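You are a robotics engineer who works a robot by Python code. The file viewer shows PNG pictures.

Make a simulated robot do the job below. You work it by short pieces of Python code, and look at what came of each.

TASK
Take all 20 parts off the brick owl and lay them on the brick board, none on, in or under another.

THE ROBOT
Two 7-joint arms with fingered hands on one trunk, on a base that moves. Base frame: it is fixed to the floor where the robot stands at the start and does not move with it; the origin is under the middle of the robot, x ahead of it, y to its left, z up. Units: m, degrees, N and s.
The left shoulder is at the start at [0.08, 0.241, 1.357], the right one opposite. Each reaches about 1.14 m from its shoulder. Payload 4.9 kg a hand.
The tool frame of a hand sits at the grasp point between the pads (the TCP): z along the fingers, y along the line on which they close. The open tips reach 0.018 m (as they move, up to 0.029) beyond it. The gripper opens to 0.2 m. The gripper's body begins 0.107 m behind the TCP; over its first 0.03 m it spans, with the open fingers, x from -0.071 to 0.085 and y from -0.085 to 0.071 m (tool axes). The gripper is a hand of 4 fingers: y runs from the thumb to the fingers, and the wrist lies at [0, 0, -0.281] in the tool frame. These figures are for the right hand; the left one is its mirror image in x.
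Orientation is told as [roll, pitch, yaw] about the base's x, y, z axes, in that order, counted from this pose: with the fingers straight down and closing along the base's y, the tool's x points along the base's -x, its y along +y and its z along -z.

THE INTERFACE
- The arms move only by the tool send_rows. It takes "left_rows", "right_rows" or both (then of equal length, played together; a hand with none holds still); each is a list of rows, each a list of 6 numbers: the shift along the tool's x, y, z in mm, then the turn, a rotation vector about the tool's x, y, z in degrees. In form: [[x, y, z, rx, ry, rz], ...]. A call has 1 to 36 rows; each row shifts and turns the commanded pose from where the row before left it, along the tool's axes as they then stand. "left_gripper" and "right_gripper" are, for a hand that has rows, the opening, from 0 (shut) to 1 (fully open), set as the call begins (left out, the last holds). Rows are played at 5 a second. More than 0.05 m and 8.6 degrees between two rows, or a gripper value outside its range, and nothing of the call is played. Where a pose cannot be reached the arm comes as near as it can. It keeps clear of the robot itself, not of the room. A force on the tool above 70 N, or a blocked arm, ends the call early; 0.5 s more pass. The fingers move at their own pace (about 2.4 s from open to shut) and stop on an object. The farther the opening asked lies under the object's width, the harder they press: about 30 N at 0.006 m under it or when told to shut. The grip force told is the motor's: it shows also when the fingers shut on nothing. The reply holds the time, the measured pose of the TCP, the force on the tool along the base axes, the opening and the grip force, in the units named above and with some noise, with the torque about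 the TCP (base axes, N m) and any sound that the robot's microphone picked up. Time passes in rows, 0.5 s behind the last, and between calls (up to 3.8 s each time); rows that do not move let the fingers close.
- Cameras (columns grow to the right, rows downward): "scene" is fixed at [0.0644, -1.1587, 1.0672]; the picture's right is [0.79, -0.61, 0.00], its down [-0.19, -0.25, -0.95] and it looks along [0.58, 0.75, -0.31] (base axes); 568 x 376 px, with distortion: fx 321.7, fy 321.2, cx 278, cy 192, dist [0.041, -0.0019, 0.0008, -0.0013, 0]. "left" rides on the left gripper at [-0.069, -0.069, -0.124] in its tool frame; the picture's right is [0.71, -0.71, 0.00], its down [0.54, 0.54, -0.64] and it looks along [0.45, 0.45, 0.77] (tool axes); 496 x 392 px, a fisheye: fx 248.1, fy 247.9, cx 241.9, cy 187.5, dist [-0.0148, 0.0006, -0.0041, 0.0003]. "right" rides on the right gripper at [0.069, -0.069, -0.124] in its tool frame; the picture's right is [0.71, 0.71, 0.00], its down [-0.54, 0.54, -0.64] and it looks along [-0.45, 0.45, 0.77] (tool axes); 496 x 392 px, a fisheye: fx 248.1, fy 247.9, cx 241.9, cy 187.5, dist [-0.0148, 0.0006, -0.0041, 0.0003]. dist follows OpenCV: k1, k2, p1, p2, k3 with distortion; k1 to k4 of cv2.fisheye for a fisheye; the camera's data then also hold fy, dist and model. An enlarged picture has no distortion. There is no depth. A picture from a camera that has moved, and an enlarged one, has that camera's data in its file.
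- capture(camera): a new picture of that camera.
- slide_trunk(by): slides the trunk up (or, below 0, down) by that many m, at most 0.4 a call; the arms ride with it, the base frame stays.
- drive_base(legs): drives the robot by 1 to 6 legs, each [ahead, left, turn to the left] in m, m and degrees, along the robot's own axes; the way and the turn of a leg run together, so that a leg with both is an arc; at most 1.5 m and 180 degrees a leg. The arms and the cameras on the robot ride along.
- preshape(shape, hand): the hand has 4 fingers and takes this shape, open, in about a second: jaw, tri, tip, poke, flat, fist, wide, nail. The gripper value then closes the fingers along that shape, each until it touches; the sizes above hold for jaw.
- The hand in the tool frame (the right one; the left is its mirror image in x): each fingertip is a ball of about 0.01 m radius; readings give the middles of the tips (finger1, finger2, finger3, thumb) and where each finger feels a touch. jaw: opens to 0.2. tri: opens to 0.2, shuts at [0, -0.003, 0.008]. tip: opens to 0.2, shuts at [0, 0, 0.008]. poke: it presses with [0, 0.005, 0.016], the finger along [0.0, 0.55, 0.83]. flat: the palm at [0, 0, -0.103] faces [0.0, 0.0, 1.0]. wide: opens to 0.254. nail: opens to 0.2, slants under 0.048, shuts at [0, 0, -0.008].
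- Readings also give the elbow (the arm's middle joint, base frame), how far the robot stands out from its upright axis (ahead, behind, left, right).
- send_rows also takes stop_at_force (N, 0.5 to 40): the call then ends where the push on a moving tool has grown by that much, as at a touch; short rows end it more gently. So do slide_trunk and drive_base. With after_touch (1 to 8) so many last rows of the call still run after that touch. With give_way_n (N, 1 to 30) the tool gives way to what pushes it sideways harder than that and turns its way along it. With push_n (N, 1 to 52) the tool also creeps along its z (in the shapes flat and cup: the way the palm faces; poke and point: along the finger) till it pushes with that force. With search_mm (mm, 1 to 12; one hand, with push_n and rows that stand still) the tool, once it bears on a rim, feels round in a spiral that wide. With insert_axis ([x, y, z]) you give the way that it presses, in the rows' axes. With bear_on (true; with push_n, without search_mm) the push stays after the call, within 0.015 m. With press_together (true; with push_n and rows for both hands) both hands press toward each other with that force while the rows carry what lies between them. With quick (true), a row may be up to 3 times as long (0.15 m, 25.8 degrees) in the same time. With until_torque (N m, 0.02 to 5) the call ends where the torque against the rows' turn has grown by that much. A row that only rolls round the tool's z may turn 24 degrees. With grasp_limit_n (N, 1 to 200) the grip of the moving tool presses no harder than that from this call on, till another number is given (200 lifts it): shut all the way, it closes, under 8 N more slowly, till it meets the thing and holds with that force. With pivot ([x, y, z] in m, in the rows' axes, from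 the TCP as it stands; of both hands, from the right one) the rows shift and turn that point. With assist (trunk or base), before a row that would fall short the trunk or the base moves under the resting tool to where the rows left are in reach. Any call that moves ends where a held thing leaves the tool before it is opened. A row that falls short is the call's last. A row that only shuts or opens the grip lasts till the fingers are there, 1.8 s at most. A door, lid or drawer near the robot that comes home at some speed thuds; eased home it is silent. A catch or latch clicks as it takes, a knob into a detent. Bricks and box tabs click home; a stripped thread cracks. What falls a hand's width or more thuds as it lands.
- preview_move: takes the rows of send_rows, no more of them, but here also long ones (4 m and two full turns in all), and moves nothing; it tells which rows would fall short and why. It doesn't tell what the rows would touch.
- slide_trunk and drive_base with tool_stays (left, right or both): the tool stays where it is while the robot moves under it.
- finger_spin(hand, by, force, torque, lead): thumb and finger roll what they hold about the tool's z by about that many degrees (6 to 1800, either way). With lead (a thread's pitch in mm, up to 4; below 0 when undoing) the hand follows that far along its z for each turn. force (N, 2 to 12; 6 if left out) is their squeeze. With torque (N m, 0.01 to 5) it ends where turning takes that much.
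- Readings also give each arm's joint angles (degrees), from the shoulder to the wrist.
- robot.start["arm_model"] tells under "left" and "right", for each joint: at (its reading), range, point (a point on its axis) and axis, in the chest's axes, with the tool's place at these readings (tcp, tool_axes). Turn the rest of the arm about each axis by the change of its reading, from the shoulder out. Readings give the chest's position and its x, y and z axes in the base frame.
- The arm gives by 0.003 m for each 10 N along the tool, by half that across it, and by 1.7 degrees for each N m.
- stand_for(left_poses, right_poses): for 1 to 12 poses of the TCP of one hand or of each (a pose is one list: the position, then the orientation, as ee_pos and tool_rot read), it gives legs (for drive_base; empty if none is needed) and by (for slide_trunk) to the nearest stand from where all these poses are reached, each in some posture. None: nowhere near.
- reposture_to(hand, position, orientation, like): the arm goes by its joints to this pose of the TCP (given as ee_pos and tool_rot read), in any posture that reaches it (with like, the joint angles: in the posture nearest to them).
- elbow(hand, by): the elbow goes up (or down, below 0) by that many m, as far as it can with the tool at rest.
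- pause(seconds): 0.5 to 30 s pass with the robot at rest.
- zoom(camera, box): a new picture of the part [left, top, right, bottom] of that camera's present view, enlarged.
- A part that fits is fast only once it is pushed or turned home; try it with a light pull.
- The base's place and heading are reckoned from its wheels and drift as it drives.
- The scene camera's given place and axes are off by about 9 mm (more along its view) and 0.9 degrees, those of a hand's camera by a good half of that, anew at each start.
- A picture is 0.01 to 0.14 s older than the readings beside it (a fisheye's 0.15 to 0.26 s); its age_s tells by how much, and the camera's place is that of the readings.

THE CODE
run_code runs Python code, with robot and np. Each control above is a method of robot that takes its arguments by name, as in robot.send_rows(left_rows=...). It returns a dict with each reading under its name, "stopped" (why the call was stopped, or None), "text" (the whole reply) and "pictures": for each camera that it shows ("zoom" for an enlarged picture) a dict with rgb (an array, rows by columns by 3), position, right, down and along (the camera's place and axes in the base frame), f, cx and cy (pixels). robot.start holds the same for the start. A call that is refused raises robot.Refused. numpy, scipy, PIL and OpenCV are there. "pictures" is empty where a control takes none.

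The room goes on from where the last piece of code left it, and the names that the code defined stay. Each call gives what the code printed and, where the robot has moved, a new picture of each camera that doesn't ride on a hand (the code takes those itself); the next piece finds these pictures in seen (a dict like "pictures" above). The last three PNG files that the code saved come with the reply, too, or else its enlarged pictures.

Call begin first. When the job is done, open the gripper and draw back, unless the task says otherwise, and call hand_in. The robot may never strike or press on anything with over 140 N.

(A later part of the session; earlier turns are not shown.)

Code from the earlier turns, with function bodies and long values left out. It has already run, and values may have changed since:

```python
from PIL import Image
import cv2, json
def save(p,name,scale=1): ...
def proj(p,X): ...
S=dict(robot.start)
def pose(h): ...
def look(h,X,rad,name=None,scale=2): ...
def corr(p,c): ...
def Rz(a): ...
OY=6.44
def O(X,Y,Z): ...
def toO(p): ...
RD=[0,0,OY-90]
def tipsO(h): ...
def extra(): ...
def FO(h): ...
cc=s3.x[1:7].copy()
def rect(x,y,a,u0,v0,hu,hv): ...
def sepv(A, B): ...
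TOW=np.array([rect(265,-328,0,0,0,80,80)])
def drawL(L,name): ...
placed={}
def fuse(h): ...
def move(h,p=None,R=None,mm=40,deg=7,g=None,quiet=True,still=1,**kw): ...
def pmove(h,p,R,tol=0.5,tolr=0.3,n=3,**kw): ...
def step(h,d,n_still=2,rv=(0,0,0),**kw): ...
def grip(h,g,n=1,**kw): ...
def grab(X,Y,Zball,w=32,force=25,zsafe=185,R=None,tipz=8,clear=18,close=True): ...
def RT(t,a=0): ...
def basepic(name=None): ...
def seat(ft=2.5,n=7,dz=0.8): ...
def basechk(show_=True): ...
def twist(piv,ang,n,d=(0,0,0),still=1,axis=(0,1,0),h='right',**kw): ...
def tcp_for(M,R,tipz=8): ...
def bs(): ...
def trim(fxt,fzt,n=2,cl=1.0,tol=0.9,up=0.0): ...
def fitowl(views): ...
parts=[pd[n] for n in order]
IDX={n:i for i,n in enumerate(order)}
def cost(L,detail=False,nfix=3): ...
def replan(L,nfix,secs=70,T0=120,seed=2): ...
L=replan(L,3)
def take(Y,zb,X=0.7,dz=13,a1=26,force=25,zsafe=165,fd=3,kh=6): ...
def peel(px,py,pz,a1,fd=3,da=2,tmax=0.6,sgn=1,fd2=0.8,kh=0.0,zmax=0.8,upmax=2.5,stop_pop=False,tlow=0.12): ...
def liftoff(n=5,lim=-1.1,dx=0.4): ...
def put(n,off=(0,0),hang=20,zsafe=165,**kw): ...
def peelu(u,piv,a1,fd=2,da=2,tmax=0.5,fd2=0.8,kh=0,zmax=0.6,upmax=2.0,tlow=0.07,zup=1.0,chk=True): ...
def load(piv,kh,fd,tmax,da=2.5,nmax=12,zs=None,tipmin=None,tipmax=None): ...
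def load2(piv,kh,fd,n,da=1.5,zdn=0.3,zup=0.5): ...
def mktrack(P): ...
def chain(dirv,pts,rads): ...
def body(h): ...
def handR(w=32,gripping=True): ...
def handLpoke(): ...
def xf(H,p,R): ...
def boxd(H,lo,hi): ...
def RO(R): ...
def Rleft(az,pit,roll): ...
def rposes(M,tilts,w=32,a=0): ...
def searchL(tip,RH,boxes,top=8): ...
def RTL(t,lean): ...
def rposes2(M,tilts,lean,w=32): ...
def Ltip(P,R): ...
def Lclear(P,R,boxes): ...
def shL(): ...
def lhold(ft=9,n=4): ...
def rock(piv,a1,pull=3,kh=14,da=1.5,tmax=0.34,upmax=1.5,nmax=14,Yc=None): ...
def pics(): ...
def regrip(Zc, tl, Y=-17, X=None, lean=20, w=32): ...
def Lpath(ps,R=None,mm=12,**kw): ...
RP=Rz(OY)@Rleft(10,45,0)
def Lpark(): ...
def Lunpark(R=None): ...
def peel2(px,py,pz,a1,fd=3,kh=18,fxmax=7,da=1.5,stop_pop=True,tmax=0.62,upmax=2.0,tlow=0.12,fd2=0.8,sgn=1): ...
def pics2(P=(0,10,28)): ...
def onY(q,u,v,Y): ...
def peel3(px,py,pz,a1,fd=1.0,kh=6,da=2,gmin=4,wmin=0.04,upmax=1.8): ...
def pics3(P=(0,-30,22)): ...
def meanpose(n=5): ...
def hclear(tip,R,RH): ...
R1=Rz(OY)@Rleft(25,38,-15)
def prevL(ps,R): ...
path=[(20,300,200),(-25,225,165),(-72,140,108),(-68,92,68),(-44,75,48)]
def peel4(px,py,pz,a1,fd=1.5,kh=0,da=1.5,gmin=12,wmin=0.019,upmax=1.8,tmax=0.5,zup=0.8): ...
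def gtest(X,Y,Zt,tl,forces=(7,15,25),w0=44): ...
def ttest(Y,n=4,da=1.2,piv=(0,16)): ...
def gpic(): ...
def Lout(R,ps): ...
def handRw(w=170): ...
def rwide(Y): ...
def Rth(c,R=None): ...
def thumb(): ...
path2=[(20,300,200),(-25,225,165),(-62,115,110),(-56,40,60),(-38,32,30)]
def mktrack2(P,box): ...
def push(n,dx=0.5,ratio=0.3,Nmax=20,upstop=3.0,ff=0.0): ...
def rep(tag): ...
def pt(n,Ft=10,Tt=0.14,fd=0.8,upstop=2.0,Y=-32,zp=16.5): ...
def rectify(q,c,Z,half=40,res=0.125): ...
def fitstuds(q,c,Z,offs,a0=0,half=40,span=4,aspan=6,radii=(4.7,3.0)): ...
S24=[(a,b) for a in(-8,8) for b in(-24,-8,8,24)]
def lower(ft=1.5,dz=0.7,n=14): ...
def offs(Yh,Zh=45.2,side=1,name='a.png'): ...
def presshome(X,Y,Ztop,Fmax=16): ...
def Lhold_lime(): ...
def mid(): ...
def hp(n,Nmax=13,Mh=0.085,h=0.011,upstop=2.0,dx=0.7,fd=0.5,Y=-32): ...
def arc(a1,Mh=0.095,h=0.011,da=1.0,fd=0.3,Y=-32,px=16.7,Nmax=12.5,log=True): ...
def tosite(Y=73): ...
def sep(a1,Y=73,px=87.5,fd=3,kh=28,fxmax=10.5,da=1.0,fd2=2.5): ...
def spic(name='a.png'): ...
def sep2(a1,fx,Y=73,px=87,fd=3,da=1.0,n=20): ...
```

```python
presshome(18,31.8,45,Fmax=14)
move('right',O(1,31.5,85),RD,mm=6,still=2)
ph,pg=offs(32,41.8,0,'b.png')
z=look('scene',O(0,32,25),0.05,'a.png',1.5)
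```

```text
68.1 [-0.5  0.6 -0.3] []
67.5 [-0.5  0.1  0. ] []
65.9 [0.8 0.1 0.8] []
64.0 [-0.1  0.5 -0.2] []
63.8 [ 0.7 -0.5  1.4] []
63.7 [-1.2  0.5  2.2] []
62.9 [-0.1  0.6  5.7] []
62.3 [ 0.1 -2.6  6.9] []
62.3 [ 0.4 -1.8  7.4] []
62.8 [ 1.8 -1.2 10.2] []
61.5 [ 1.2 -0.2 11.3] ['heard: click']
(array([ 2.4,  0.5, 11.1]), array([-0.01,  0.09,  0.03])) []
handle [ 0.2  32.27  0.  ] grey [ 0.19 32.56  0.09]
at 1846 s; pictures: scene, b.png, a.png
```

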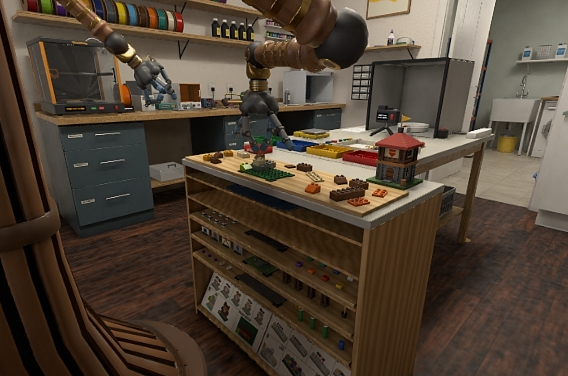

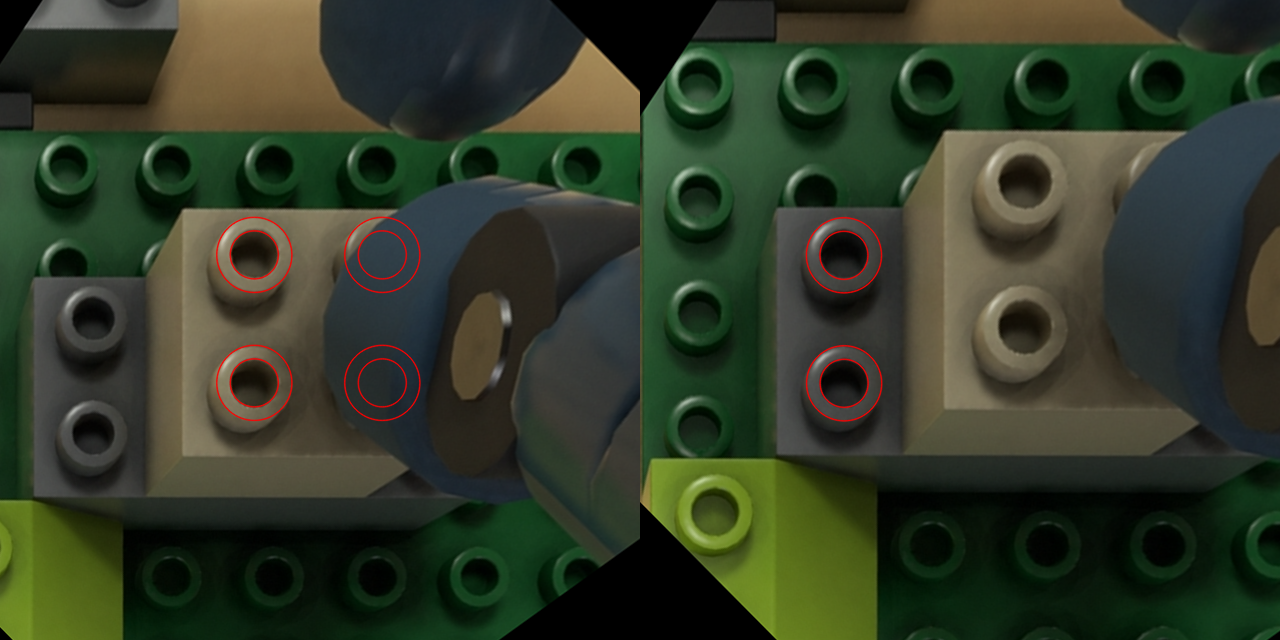

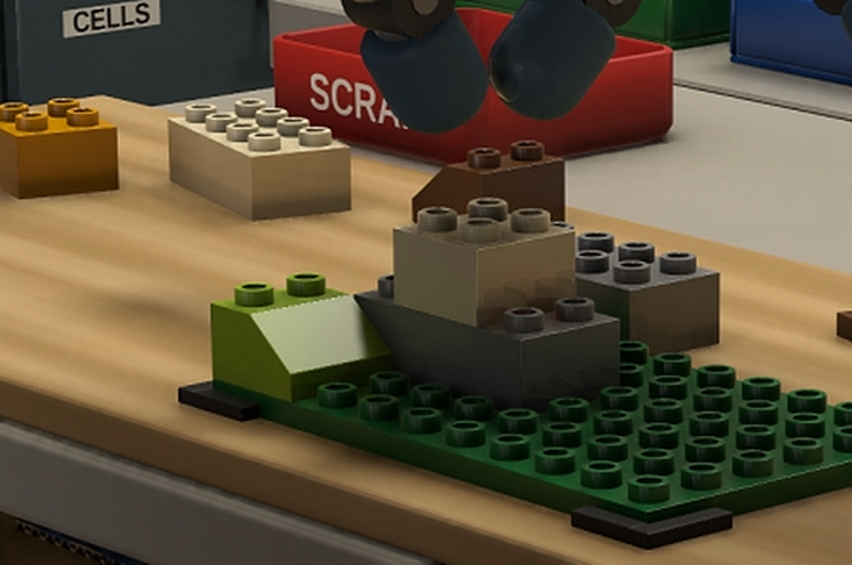

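```python
move('right',O(71,90,110),RD,mm=20,g=50/200,still=2);pmove('right',O(71,90,95),RD,n=2)
q=corr(look('right',O(71,75,15),0.07),cc)
pg,im=fitstuds(q,(71,73),17.3,S24,half=50);print(pg,S24);Image.fromarray(im).save('b.png')
print(placed); print(parts)
drawL(L,'a.png')
```

```text
[72.35 71.6   0.05] [(-8, -24), (-8, -8), (-8, 8), (-8, 24), (8, -24), (8, -8), (8, 8), (8, 24)]
{'earR': (np.float64(138.49426928249176), np.float64(192.0254446419271), np.float64(0.0)), 'earL': (np.float64(-36.531024352778935), np.float64(246.7905000508423), np.float64(90.0)), 'tile': (np.float64(126.6121384656007), np.float64(7.935022293707107), np.float64(-15.0)), 'yelR': (np.float64(74.07734662507173), np.float64(319.857853189622), np.float64(-15.0)), 'yelL': (np.float64(-33.95437832857067), np.float64(304.4811065086828), np.float64(0.0)), 'beak': (np.float64(-33.963427069033045), np.float64(-238.38815711164222), np.float64(90.0)), 'tanP': (np.float64(86.90571963790458), np.float64(-150.6954138214302), np.float64(-30.0)), 'shR': (np.float64(97.80514449604087), np.float64(-239.1016831435133), np.float64(-30.0)), 'shL': (np.float64(19.087537461950618), np.float64(323.41004575780516), np.float64(90.0)), 'tan4': (np.float64(114.0796562291679), np.float64(266.9946249100907), np.float64(-15.0)), 'brR': (np.float64(97.87201377959612), np.float64(-304.8780720155739), np.float64(-15.0)), 'brL': (np.float64(131.208694377092), np.float64(-57.38651992973836), np.float64(0.0)), 'tan2': (np.float64(99.33998432225413), np.float64(60.726517395020885), np.float64(60.0)), 'br6': (np.float64(-0.035960735374439), np.float64(-327.9456742122917), np.float64(75.0)), 'footR': (np.float64(88.41218241010411), np.float64(-377.32183927967856), np.float64(15.0)), 'footL': (np.float64(-18.0), np.float64(-380.0),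 np.float64(-15.0))}
[('earR', 32, 32), ('earL', 32, 32), ('tile', 32, 32), ('yelR', 32, 32), ('yelL', 32, 32), ('beak', 32, 32), ('tanP', 32, 96), ('shR', 32, 32), ('shL', 32, 32), ('tan4', 32, 64), ('brR', 32, 48), ('brL', 32, 48), ('tan2', 32, 32), ('br6', 32, 96), ('footR', 48, 40), ('footL', 48, 40), ('greyR', 32, 64), ('greyL', 32, 64), ('lime', 32, 32), ('black', 32, 96)]
at 1849 s; pictures: scene, b.png, a.png
```

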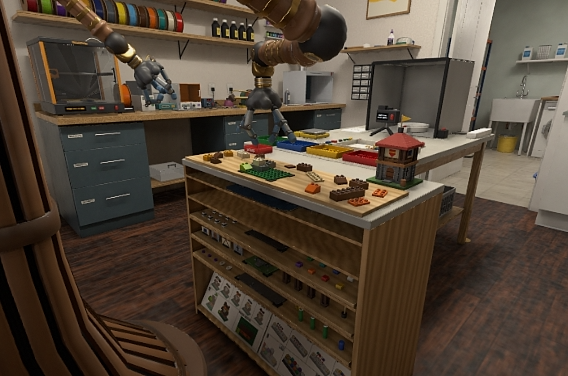

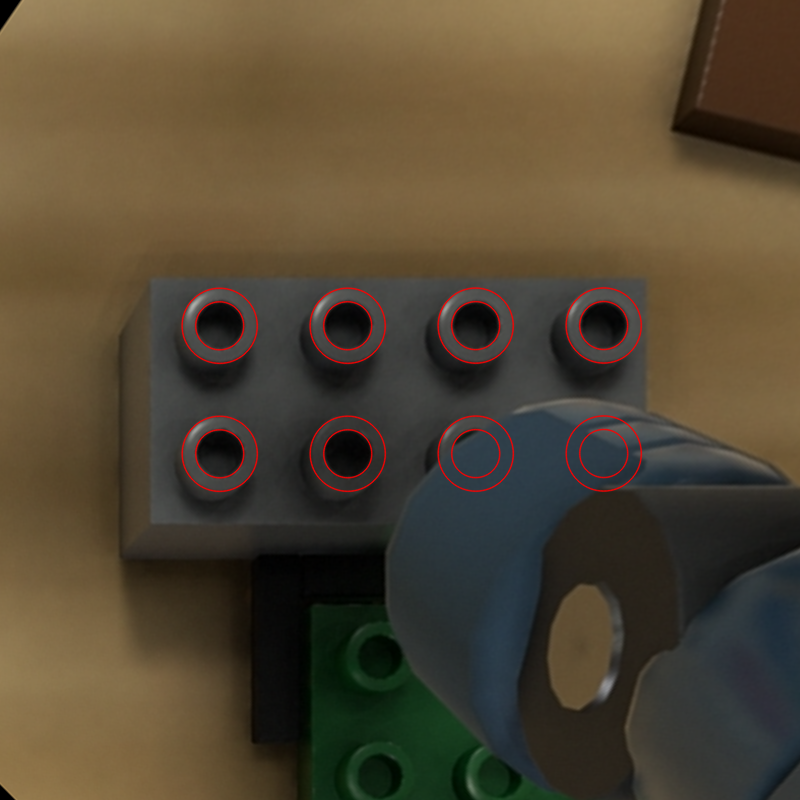

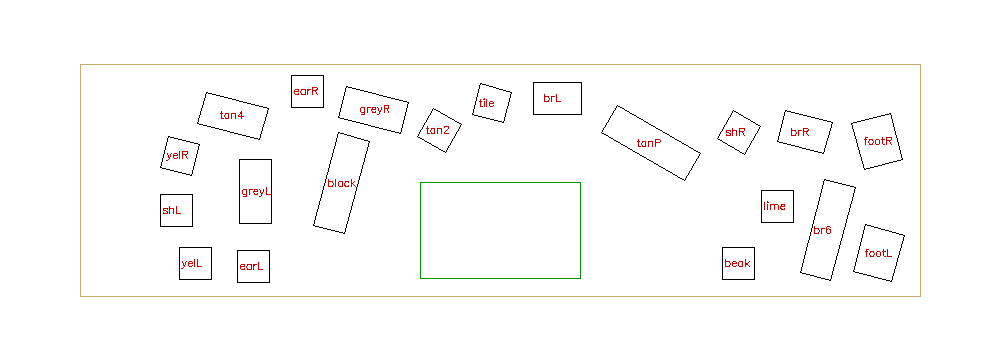

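```python
def obst(skip=()):
    o=[rect(*placed[n],0,0,parts[IDX[n]][1]/2,parts[IDX[n]][2]/2) for n in placed if n not in skip]
    return np.array(o+[rect(0,0,0,0,0,56,88)]+list(TOW))
def spots(n,off=0,skip=(),extra_=(),keep=(),top=10,angs=(-30,-15,0,15,30,45,60,75,90),ymax=345,idle=(103,160)):
    w,l=parts[IDX[n]][1:];ob=obst(tuple(skip)+(n,))
    if len(extra_): ob=np.concatenate([ob,np.array(extra_)])
    res=[];ic,ih=(idle[0]+idle[1])/2,(idle[1]-idle[0])/2
    for a in angs:
        G=[(x,y) for x in np.arange(-40,145,4.) for y in np.arange(-390,ymax,4.)]
        F=np.array([[rect(x,y,a,0,0,w/2,l/2),rect(x,y,a,0,-off,w/2+38,13),rect(x,y,a,0,-off+ic,13,ih),rect(x,y,a,0,-off-ic,13,ih)] for x,y in G])
        D=sepv(F.reshape(-1,6),ob).reshape(len(G),4,-1).min(2);P=F[:,0]
        ex=np.abs(P[:,2])*P[:,4]+np.abs(P[:,3])*P[:,5];ey=np.abs(P[:,3])*P[:,4]+np.abs(P[:,2])*P[:,5]
        e=np.minimum.reduce([P[:,0]-ex+66,166-P[:,0]-ex,P[:,1]-ey+419,419-P[:,1]-ey])
        s=np.minimum.reduce([D[:,0]-6,D[:,1:].min(1),e-4])
        if len(keep): s=np.minimum(s,sepv(P,np.array(keep)).min(1)+12)
        for k in np.argsort(-s)[:2]: res.append((round(s[k],1),G[k][0],G[k][1],a,D[k].round(1).tolist(),round(e[k],1)))
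    res.sort(reverse=True)
    for r in res[:top]: print([float(x) if not isinstance(x,list) else x for x in r])
placed.pop('tan2',None)
site=[rect(85,73,0,0,0,45,36)]
spots('greyR',off=-24,keep=site+[rect(-20,160,0,0,0,50,70)])
print();spots('greyR',off=-24,keep=site)
```

```text
[18.0, 112.0, 134.0, 90.0, [26.0, 19.0, 33.0, 36.5], 22.0]
[17.0, 112.0, 130.0, 90.0, [26.0, 19.0, 29.0, 36.5], 22.0]
[13.4, 68.0, 170.0, 75.0, [19.4, 19.6, 14.5, 13.9], 62.9]
[13.4, 68.0, 162.0, 75.0, [19.4, 24.7, 22.3, 21.9], 62.9]
[12.2, -16.0, -162.0, 30.0, [24.7, 15.0, 12.2, 25.2], 20.1]
[12.2, -16.0, -166.0, 30.0, [20.7, 19.0, 12.2, 24.6], 20.1]
[8.7, 64.0, 138.0, 60.0, [31.3, 8.7, 9.1, 48.7], 66.3]
[7.5, -20.0, -178.0, 45.0, [13.9, 21.2, 44.6, 7.5], 12.1]
[7.1, 68.0, 138.0, 60.0, [33.3, 8.7, 7.1, 50.7], 62.3]
[5.6, -16.0, -182.0, 45.0, [13.9, 15.5, 40.6, 5.6], 16.1]

[31.0, 20.0, 162.0, 60.0, [38.9, 32.5, 31.0, 33.1], 50.3]
[29.5, 20.0, 166.0, 60.0, [35.5, 30.5, 31.0, 36.5], 50.3]
[24.7, 28.0, 162.0, 75.0, [45.1, 24.7, 38.8, 25.0], 58.9]
[24.0, 32.0, 162.0, 75.0, [45.1, 24.7, 34.8, 24.0], 62.9]
[19.5, 12.0, 178.0, 45.0, [28.3, 23.3, 21.3, 19.5], 44.1]
[18.7, 12.0, 182.0, 45.0, [25.5, 20.5, 18.7, 22.4], 44.1]
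[18.0, 112.0, 134.0, 90.0, [26.0, 19.0, 33.0, 36.5], 22.0]
[17.0, 112.0, 130.0, 90.0, [26.0, 19.0, 29.0, 36.5], 22.0]
[12.2, -16.0, -162.0, 30.0, [24.7, 15.0, 12.2, 25.2], 20.1]
[12.2, -16.0, -166.0, 30.0, [20.7, 19.0, 12.2, 24.6], 20.1]
at 1849 s; pictures: none, as the robot has not moved
```

```python
grab(72.3,97,8.0,zsafe=95,close=False,clear=16)
rep('down')
grip('right',0,1,grasp_limit_n=12);step('right',[0,0,0],3);rep('shut')
z=look('right',O(72,85,10),0.06,'b.png',1.5)
```

```text
down Z 16.2 w 0.0479 gf 0.1 centres 67.6 [0.0004, 0.0329, 0.0082] [-0.0007, -0.0347, 0.0079] [] [-0.1  0.3  0. ] []
shut Z 16.2 w 0.0135 gf 12.0 centres 38.5 [-0.0001, 0.0208, 0.0106] [0.0001, -0.0177, 0.009] [] [-0.7 -0.   3.9] []
at 1857 s; pictures: scene, b.png
```

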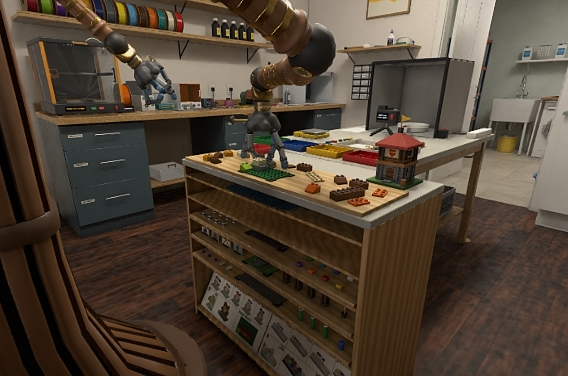

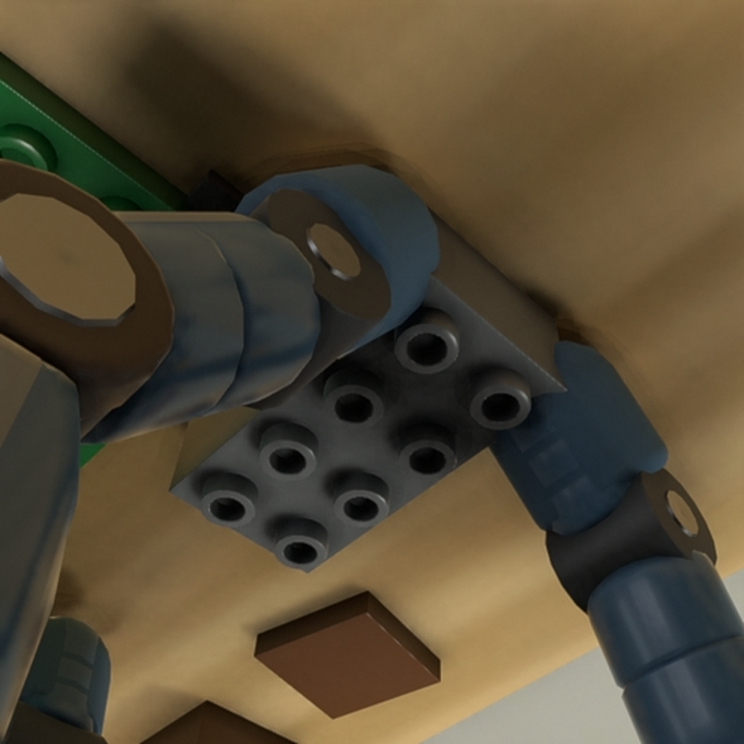

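```python
for i in range(6):
    step('right',[0.4,0,2],1);print(FO('right')[0],S['right_grip_width'],S['right_grasp_force'],extra())
move('right',O(78,97,45),RD,mm=4,still=2);rep('up')
z=look('right',O(76,85,35),0.06,'b.png',1.2)
z=look('scene',O(72,72,25),0.06,'a.png',1.5)
```

```text
[-0.  -0.3  0.2] 0.0134 11.7 []
[-0.6  0.3 -0.6] 0.0134 12.1 []
[ 0.3 -0.7  1.7] 0.0134 11.9 []
[ 0.6 -0.7  0.5] 0.0134 12.0 []
[ 0.1 -0.8 -0.2] 0.0134 11.6 []
[-0.8  0.5 -0.1] 0.0134 12.3 []
up Z 44.7 w 0.0134 gf 11.7 centres 38.5 [-0.0001, 0.0208, 0.0106] [0.0001, -0.0177, 0.009] [[-0.0002, 0.018, 0.0094], [-0.0003, -0.0134, 0.009]] [-0.  -0.1 -0.2] []
at 1861 s; pictures: scene, b.png, a.png
```

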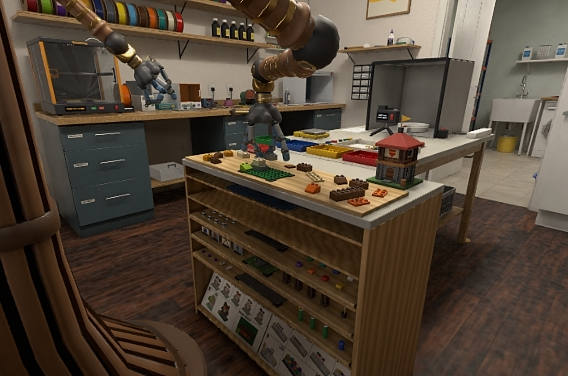

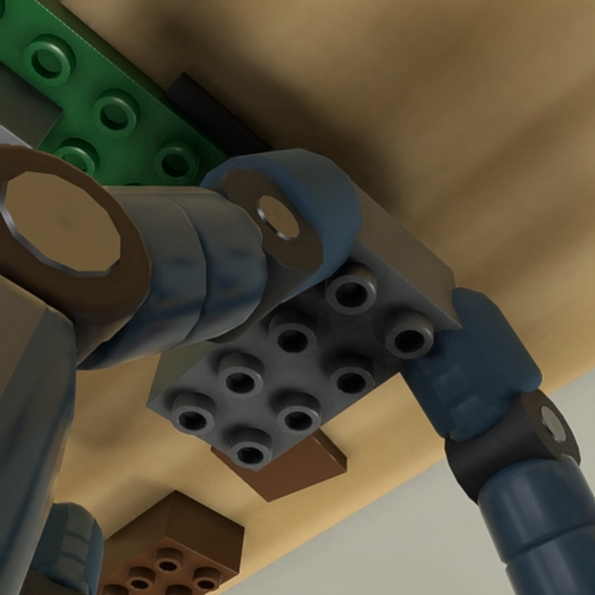

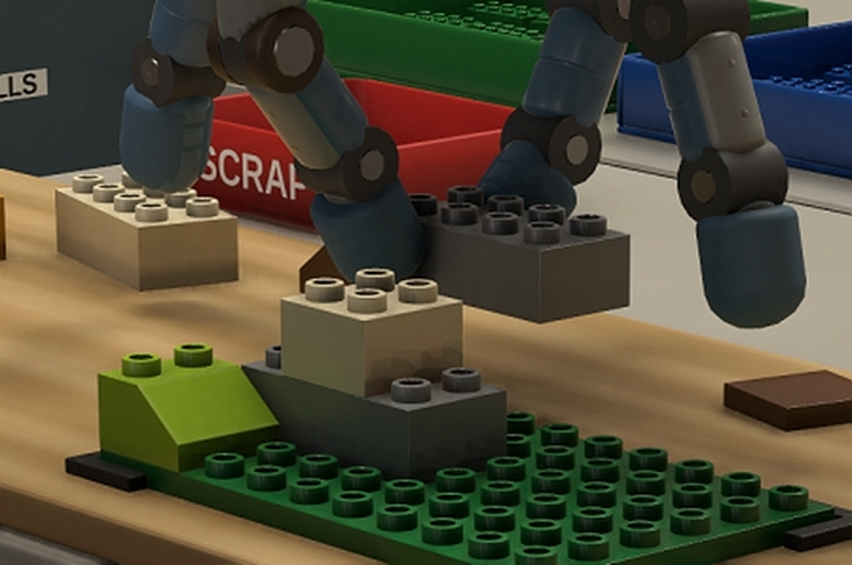

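```python
put('greyR',off=(0,-25.4),hang=21.5,zsafe=100,xy=(112,138),a=90)
z=look('scene',O(70,110,15),0.12,'a.png',1.5)
```

```text
O [ 88.  138.1  14.7] tilt 0.0 F [-1.4 -1.6 23.2] T [-0.04 -0.02  0.  ] w 0.014 gf 12.1 [] []
0.0497 []
at 1875 s; pictures: scene, c.png, a.png
```

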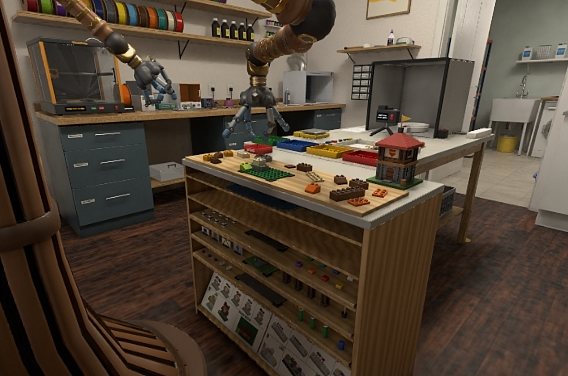

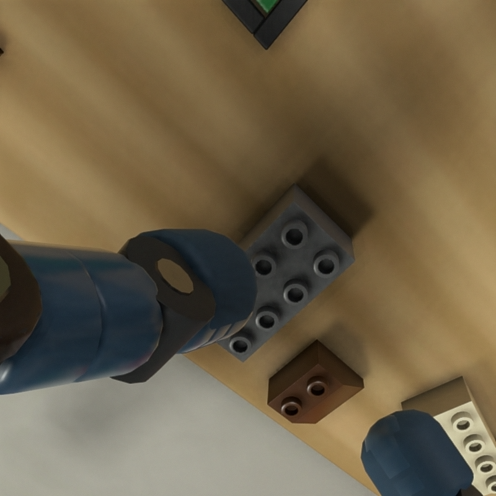

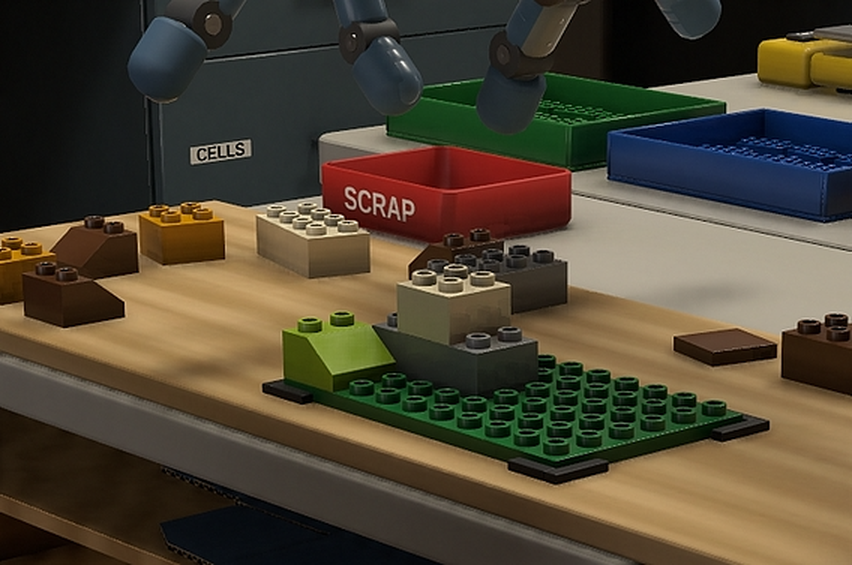

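```python
print(path,path2);print(tipsO('left'),toO(pose('left')[0]));print(RO(R1).round(2),RO(RP).round(2))
print(S['left_joint angles'],S['right_joint angles'],toO(S['left_elbow']),toO(S['right_elbow']),S['trunk travel left (down, up)'])
```

```text
[(20, 300, 200), (-25, 225, 165), (-72, 140, 108), (-68, 92, 68), (-44, 75, 48)] [(20, 300, 200), (-25, 225, 165), (-62, 115, 110), (-56, 40, 60), (-38, 32, 30)]
[[-14.8, 678.7, 254.1], [-45.3, 649.9, 229.2], [-28.0, 611.7, 253.5], [10.4, 639.7, 220.5]] [  5.3748 640.5739 226.5   ]
[[-0.26 -0.65  0.71]
 [-0.94  0.02 -0.33]
 [ 0.2  -0.76 -0.62]] [[-0.17 -0.7   0.7 ]
 [-0.98  0.12 -0.12]
 [ 0.   -0.71 -0.71]]
[89.9, 113.9, -129.9, 114.6, 26.1, 0.0, -106.0] [10.8, 74.7, -93.3, 81.3, 74.9, -84.5, -16.6] [-503.2338  688.7246  709.3   ] [ -79.4261 -240.8767  433.2   ] [-0.37, 0.47]
at 1875 s; pictures: none, as the robot has not moved
```

```python
RH=np.concatenate([rposes2((1,32,30),[0,5],0),rposes2((8,32,33),[10,15],0),rposes2((17,32,34),[22,28],0)])
bxs=[((-16,0,0),(16,64,43)),((-48,48,0),(-16,80,23)),((-48,-80,-5),(48,80,3.4)),((-55,228,-5),(150,340,18)),((-52,-400,-5),(150,-220,18))]
for tip in [(-32,-48,13),(-32,-64,13),(-32,-32,13),(-40,-56,14.5)]:
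    print(tip);
    for r in searchL(tip,RH,bxs,top=6): print('  ',[float(x) for x in r])
```

```text
(-32, -48, 13)
   [19.1, 19.1, 9.4, 0.0, 45.0, -30.0, -0.92]
   [19.0, 23.5, 6.3, 0.0, 40.0, -30.0, -0.9]
   [17.6, 17.6, 9.7, 10.0, 40.0, -30.0, -0.9]
   [16.2, 23.0, 5.4, -10.0, 40.0, -15.0, -0.94]
   [15.6, 21.6, 5.2, 10.0, 35.0, -30.0, -0.87]
   [14.8, 15.6, 4.9, 0.0, 40.0, -45.0, -0.83]
(-32, -64, 13)
   [19.6, 19.6, 9.4, 0.0, 45.0, -30.0, -0.92]
   [19.0, 19.6, 6.3, 0.0, 40.0, -30.0, -0.9]
   [18.5, 18.5, 6.2, 0.0, 40.0, 60.0, -0.74]
   [16.7, 16.7, 8.1, -10.0, 45.0, -15.0, -0.96]
   [16.5, 19.6, 5.5, 10.0, 35.0, 60.0, -0.7]
   [16.4, 16.4, 7.3, -10.0, 40.0, 0.0, -0.95]
(-32, -32, 13)
   [16.2, 22.6, 5.4, -10.0, 40.0, -15.0, -0.94]
   [14.4, 14.4, 8.1, -10.0, 45.0, -15.0, -0.96]
   [13.7, 16.3, 4.6, 0.0, 35.0, -15.0, -0.91]
   [13.1, 13.1, 7.9, 0.0, 40.0, -15.0, -0.94]
   [12.9, 12.9, 6.3, 0.0, 40.0, -30.0, -0.9]
   [12.8, 12.8, 4.3, 0.0, 35.0, -105.0, -0.36]
(-40, -56, 14.5)
   [29.1, 29.1, 14.0, 0.0, 40.0, -30.0, -0.9]
   [29.1, 29.1, 12.8, -10.0, 40.0, -15.0, -0.94]
   [29.1, 29.1, 12.6, 0.0, 35.0, -15.0, -0.91]
   [29.1, 29.1, 12.2, -10.0, 35.0, 0.0, -0.93]
   [29.1, 29.1, 10.2, 0.0, 30.0, -15.0, -0.88]
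   [29.1, 29.1, 10.1, 0.0, 35.0, -30.0, -0.87]
at 1875 s; pictures: none, as the robot has not moved
```

```python
move('right',O(88,100,120),RD,mm=25,still=1);move('right',O(95,32,120),RD,mm=25,still=2)
R3=Rz(OY)@Rleft(0,42,-30)
print(hclear((-36,-48,13),R3,RH))
path3=[(20,300,200),(-10,200,150),(-30,60,110),(-38,-48,90),(-38,-48,40)]
print(prevL(path3+[(-36,-48,13)],R3))
RH2=rposes2((95,32,112),[0],0)
for P in path3: print(P,hclear(P,R3,RH2))
print(toO(S['right_elbow']),S['right_joint angles'])
```

```text
(25.7, 25.7, 11.2)
every row is in reach
left fingertips at the last pose, as now bent (base frame): [[0.579, -0.332, 0.828], [0.576, -0.379, 0.819], [0.609, -0.387, 0.853], [0.628, -0.356, 0.81]]
(20, 300, 200) (86.1, 86.1, 158.6)
(-10, 200, 150) (27.1, 27.1, 124.2)
(-30, 60, 110) (51.5, 51.5, 79.3)
(-38, -48, 90) (73.5, 73.5, 73.5)
(-38, -48, 40) (89.9, 89.9, 30.0)
[-107.1874 -335.2585  403.6   ] [24.2, 69.5, -88.1, 91.5, 68.9, -91.9, 67.9]
at 1879 s; pictures: scene
```

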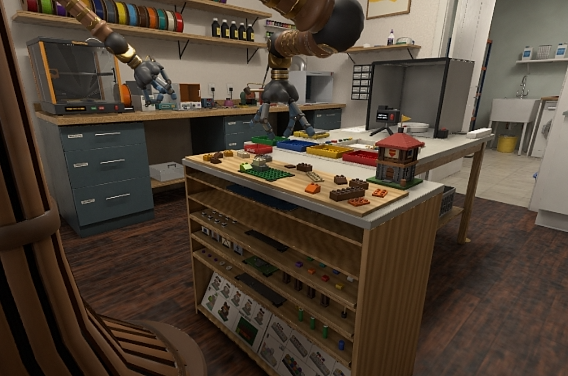

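```python
move('right',O(110,10,120),RD,mm=25,still=1)
Lpath(path3[:1],R3,mm=35);print(S['left_joint angles'])
Lpath(path3[1:4],R3,mm=22);print(S['left_joint angles'],toO(S['left_elbow']),extra())
pmove('left',Ltip((-38,-48,60),R3),R3,n=2,mm=10);shL()
z=look('scene',O(-40,-30,60),0.16,'a.png',1.5)
```

```text
L tip [17.6, 297.4, 200.3] F [ 0.6 -0.3  0.4] [] []
[74.9, 74.7, -113.3, 142.3, 15.3, -73.5, -73.0]
L tip [-40.2, -47.2, 90.0] F [0.2 1.  0.2] [] []
[24.7, 44.2, -107.4, 122.3, -7.2, -103.7, -63.8] [-234.439   367.7505  228.3   ] []
L tip [-39.4, -49.2, 57.7] F [ 0.2 -0.1  0.2] [] []
at 1890 s; pictures: scene, a.png
```

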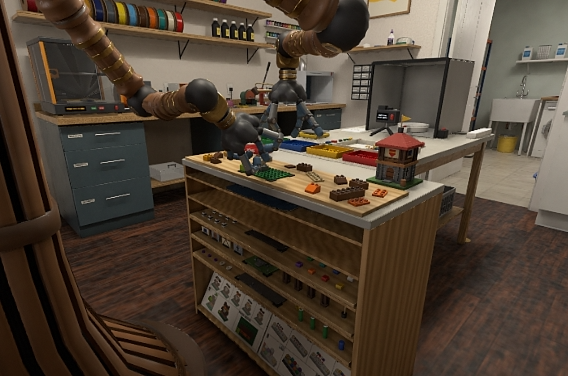

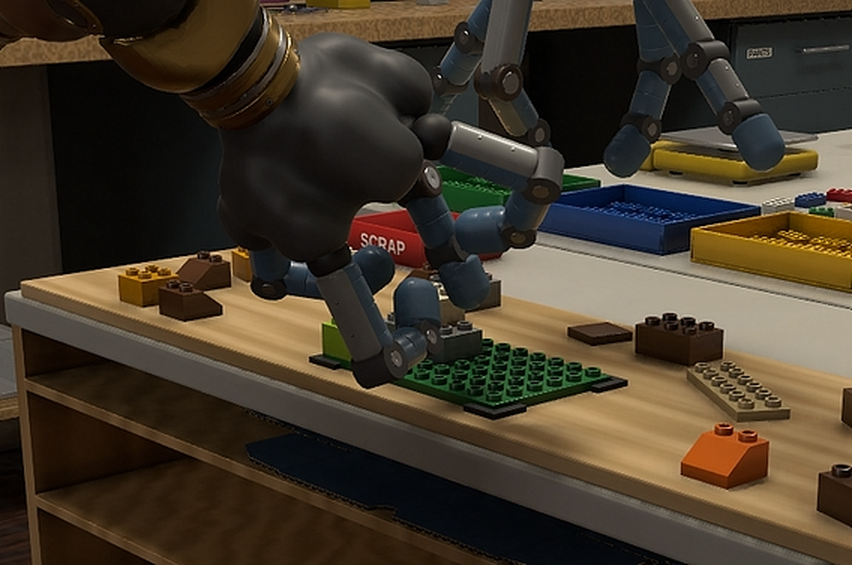

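```python
Lpath([(-36,-48,30)],R3,mm=5,stop_at_force=3)
pmove('left',Ltip((-35,-48,24),R3),R3,n=2,mm=4);shL()
z=look('scene',O(-40,-30,30),0.13,'a.png',1.5)
p=robot.capture(camera='left')['pictures']['left'];save(p,'b.png',1.6)
```

```text
L tip [-38.9, -49.1, 28.5] F [-0.2  0.5 -0.3] [] []
L tip [-36.8, -48.6, 23.2] F [-0.2 -0.  -0.2] [] []
at 1893 s; pictures: scene, a.png, b.png
```

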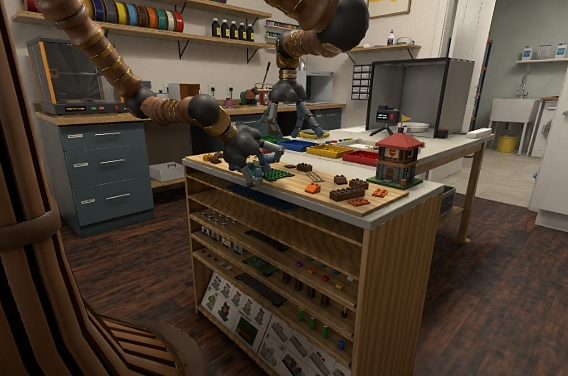

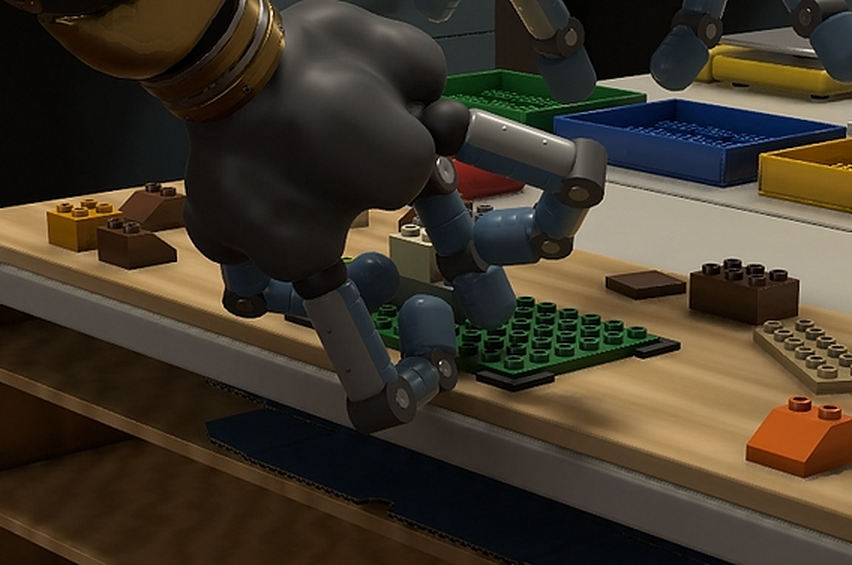

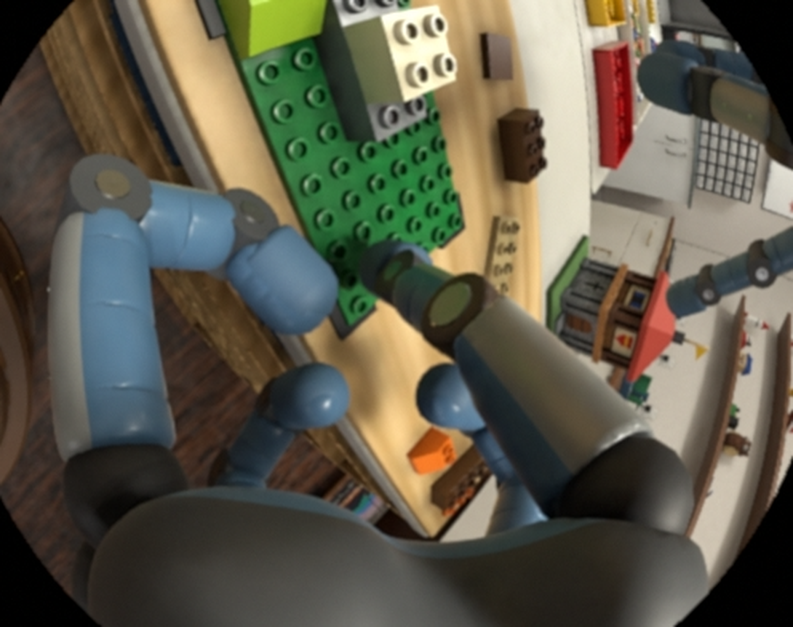

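```python
r=move('left',Ltip((-34.5,-48,8),R3),R3,mm=1.2,stop_at_force=3,still=0);shL();lhold(8,5)
tipL=tipsO('left')[3]
for M in [(110,10,112),(60,32,100),(30,32,90),(0,32,90),(0,32,70),(0,32,50),(0,32,30)]:
    print(M,hclear(tipL,R3,rposes2(M,[0],0)))
p=robot.capture(camera='left')['pictures']['left'];save(p,'b.png',1.6)
z=look('scene',O(-20,-20,20),0.09,'a.png',1.5)
```

```text
L tip [-34.9, -47.7, 12.2] F [1.6 0.2 4.8] [] []
L tip [-35.1, -47.3, 11.0] F [-1.9  0.3  7.8] [] []
(110, 10, 112) (103.2, 103.2, 9.8)
(60, 32, 100) (68.0, 68.0, 9.8)
(30, 32, 90) (45.9, 45.9, 9.8)
(0, 32, 90) (28.7, 28.7, 9.8)
(0, 32, 70) (27.3, 27.3, 9.8)
(0, 32, 50) (27.1, 27.1, 9.8)
(0, 32, 30) (24.2, 24.2, 9.8)
at 1897 s; pictures: scene, b.png, a.png
```

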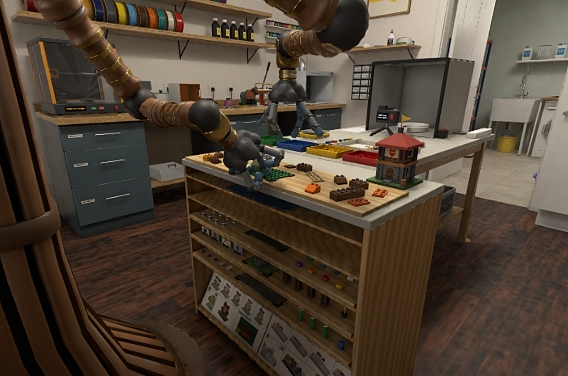

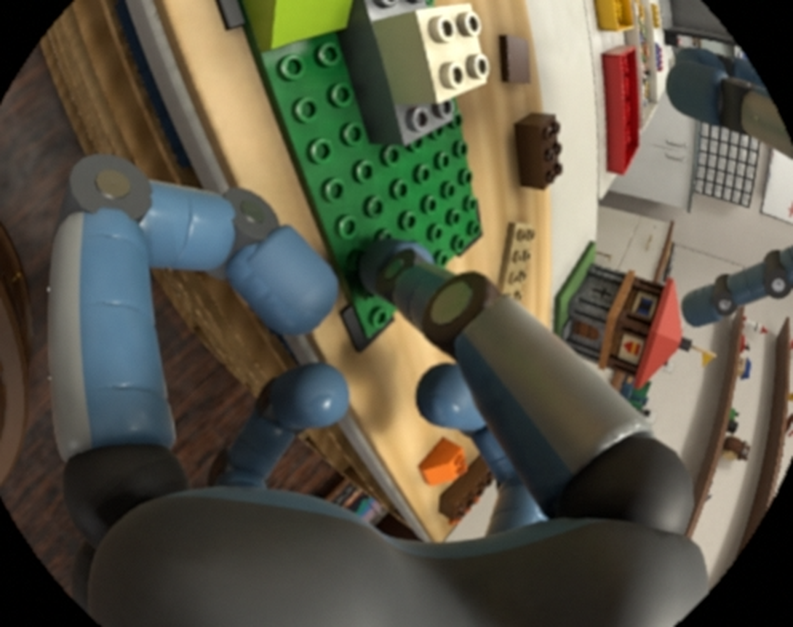

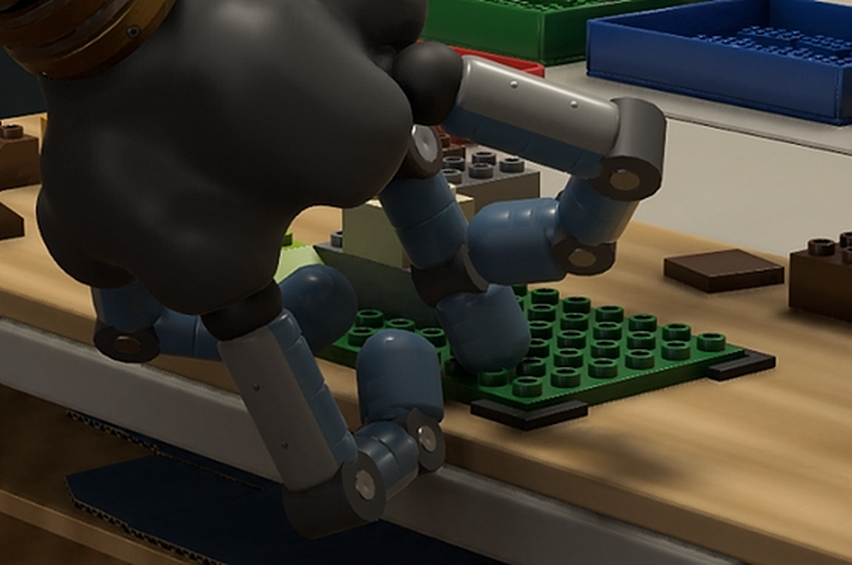

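```python
move('right',O(40,32,100),RD,mm=15,g=50/200,still=1)
grab(0.3,32.3,30.2,zsafe=80,close=False)
rep('down');shL()
grip('right',0,1,grasp_limit_n=28);step('right',[0,0,0],3);rep('shut')
seat(1.0,dz=0.5);shL()
zl=robot.zoom(camera='left',box=[140,0,320,150])['pictures']['zoom'];save(zl,'b.png',1.6)
z=look('scene',O(-10,10,20),0.07,'a.png',1.5)
zr=look('right',O(0,42,25),0.06,'c.png',1.3)
```

```text
down Z 38.0 w 0.0512 gf 0.1 centres 70.9 [0.0002, 0.0353, 0.0083] [-0.0006, -0.0356, 0.008] [] [-0.1  0.2 -0. ] []
L tip [-34.6, -47.3, 11.9] F [-1.2  0.5  6.9] [[-27.8, -46.3, 5.1]] []
shut Z 39.4 w 0.0172 gf 28.2 centres 36.9 [0.0005, 0.0198, 0.0077] [-0.0001, -0.0171, 0.008] [] [ 0.2 -0.1  3.7] []
O [ 1.3 31.2 39.4] tilt -0.1 F [ 1.2 -0.4  2.8] T [-0.03 -0.04  0.05] w 0.0172 gf 28.1 [[17.1, 30.9, 30.2], [-14.5, 31.7, 31.2]] []
L tip [-35.3, -47.5, 10.9] F [-3.   2.  11.3] [] []
at 1907 s; pictures: scene, b.png, a.png, c.png
```

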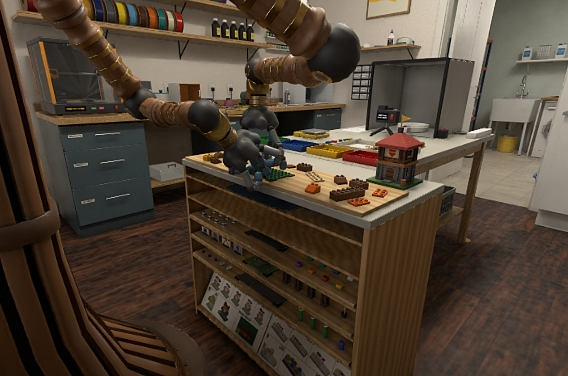

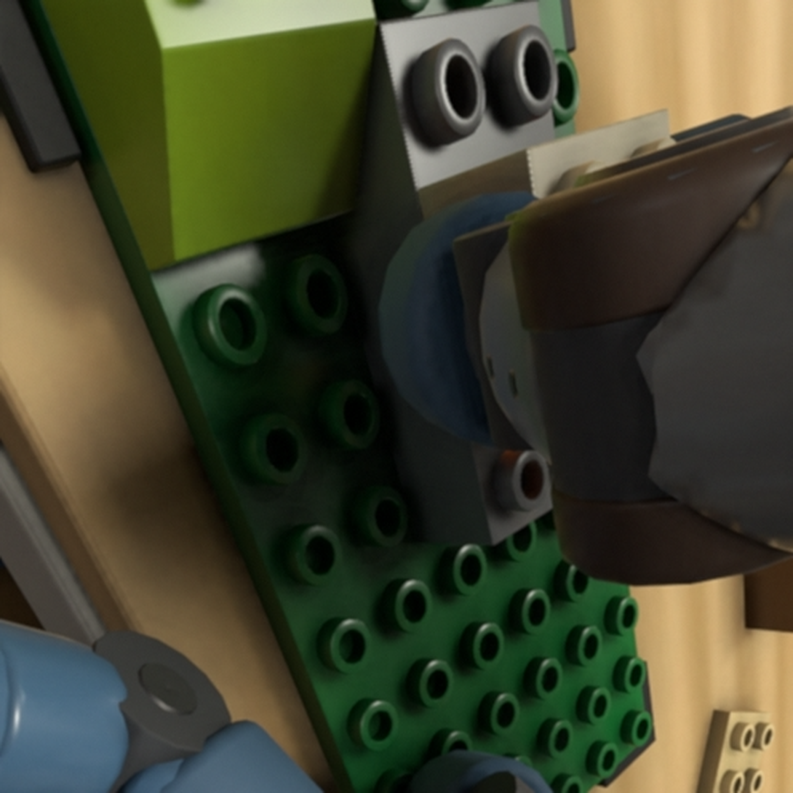

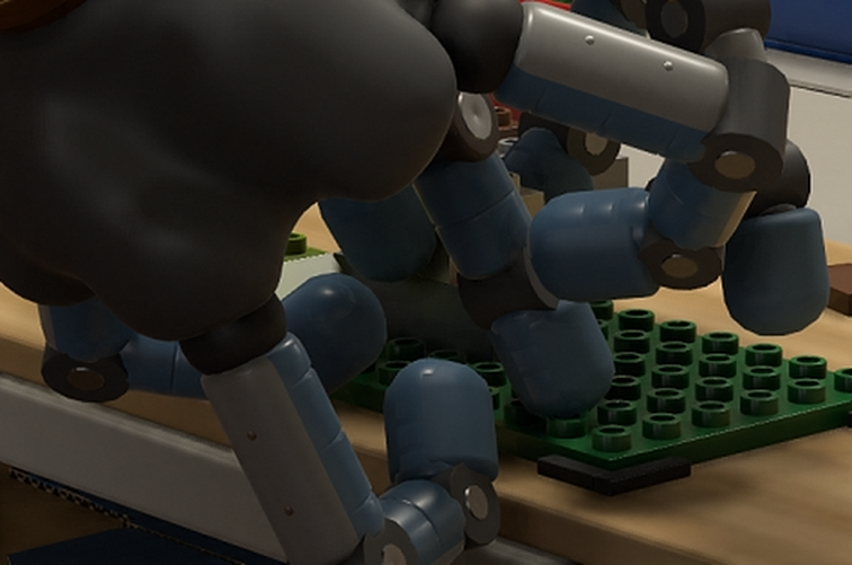

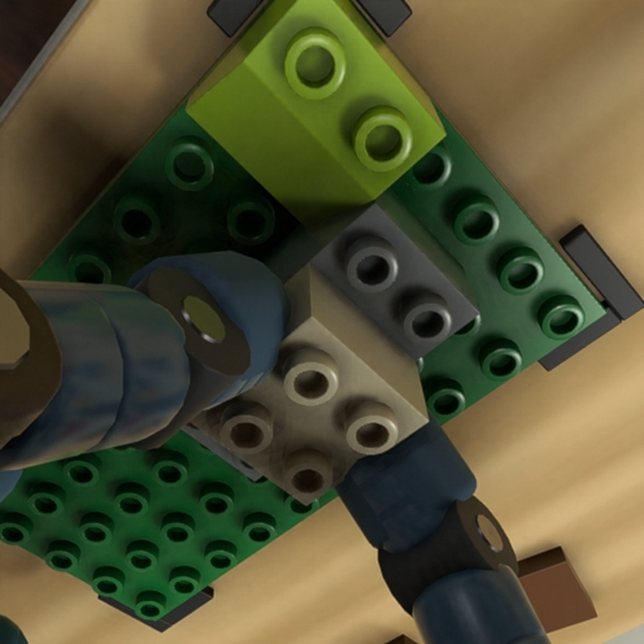

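```python
basechk_scene=basechk
class LT:
    def __init__(s,box,pts,h=16):
        s.box=box;s.h=h;z=s.get();s.z0=z;g=s.gr(z)
        s.p0={k:np.array(v,float) for k,v in pts.items()};s.p={k:v.copy() for k,v in s.p0.items()}
        s.t={k:s.cut(g,v) for k,v in s.p0.items()};s.f=z['f']
    def get(s): return robot.zoom(camera='left',box=s.box)['pictures']['zoom']
    def gr(s,z): return cv2.copyMakeBorder(cv2.cvtColor(z['rgb'],cv2.COLOR_RGB2GRAY).astype(np.float32),80,80,80,80,cv2.BORDER_REPLICATE)
    def cut(s,g,p,m=0): u,v=np.round(p).astype(int)+80;return g[v-s.h-m:v+s.h+m+1,u-s.h-m:u+s.h+m+1]
    def upd(s):
        z=s.get();s.z=z;g=s.gr(z);s.q={}
        for k in s.p:
            m=cv2.matchTemplate(s.cut(g,s.p[k],26),s.t[k],cv2.TM_CCOEFF_NORMED);_,mx,_,l=cv2.minMaxLoc(m)
            d=np.array(l,float)-26
            if 0<l[0]<52 and 0<l[1]<52:
                a,b,c=m[l[1],l[0]-1],mx,m[l[1],l[0]+1];d[0]+=0.5*(a-c)/(a-2*b+c)
                a,c=m[l[1]-1,l[0]],m[l[1]+1,l[0]];d[1]+=0.5*(a-c)/(a-2*b+c)
            s.p[k]=np.round(s.p[k])+d;s.q[k]=mx
            if mx<0.88 and k.startswith('g'): s.t[k]=s.cut(g,s.p[k])
        return {k:s.p[k]-s.p0[k] for k in s.p}
lt=LT([140,0,320,150],dict(stop=(36,92),base=(145,203),g=(281,57),g2=(312,300),b2=(214,403)),h=20)
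ql=lt.z0
for nm,P in dict(g=(-8,56,22.6),base=(-40,40,3.4)).items():
    P=np.array(P,float);u0=proj(ql,O(*P))[0]
    print(nm,u0.round(),'px/mm X',(proj(ql,O(*(P+[1,0,0])))[0]-u0).round(2),'Z',(proj(ql,O(*(P+[0,0,1])))[0]-u0).round(2),'Y',(proj(ql,O(*(P+[0,1,0])))[0]-u0).round(2))
print({k:v.round(1) for k,v in lt.upd().items()},lt.q)
im=lt.z['rgb'].copy()
for k,p in lt.p.items(): cv2.rectangle(im,(int(p[0]-20),int(p[1]-20)),(int(p[0]+20),int(p[1]+20)),(255,0,0),1)
Image.fromarray(im).save('b.png');print(im.shape)
```

```text
g [284.  54.] px/mm X [ 3.14 -0.74] Z [ 3.51 -1.67] Y [-1.26 -6.62]
base [145. 204.] px/mm X [ 3.51 -1.31] Z [ 2.48 -0.7 ] Y [-1.95 -5.33]
{'stop': array([0., 0.]), 'base': array([0., 0.]), 'g': array([-0.,  0.]), 'g2': array([ 0., -0.]), 'b2': array([0., 0.])} {'stop': 0.9983000159263611, 'base': 0.9990096092224121, 'g': 0.999744176864624, 'g2': 0.9976032972335815, 'b2': 0.9986592531204224}
(496, 496, 3)
at 1907 s; pictures: b.png
```

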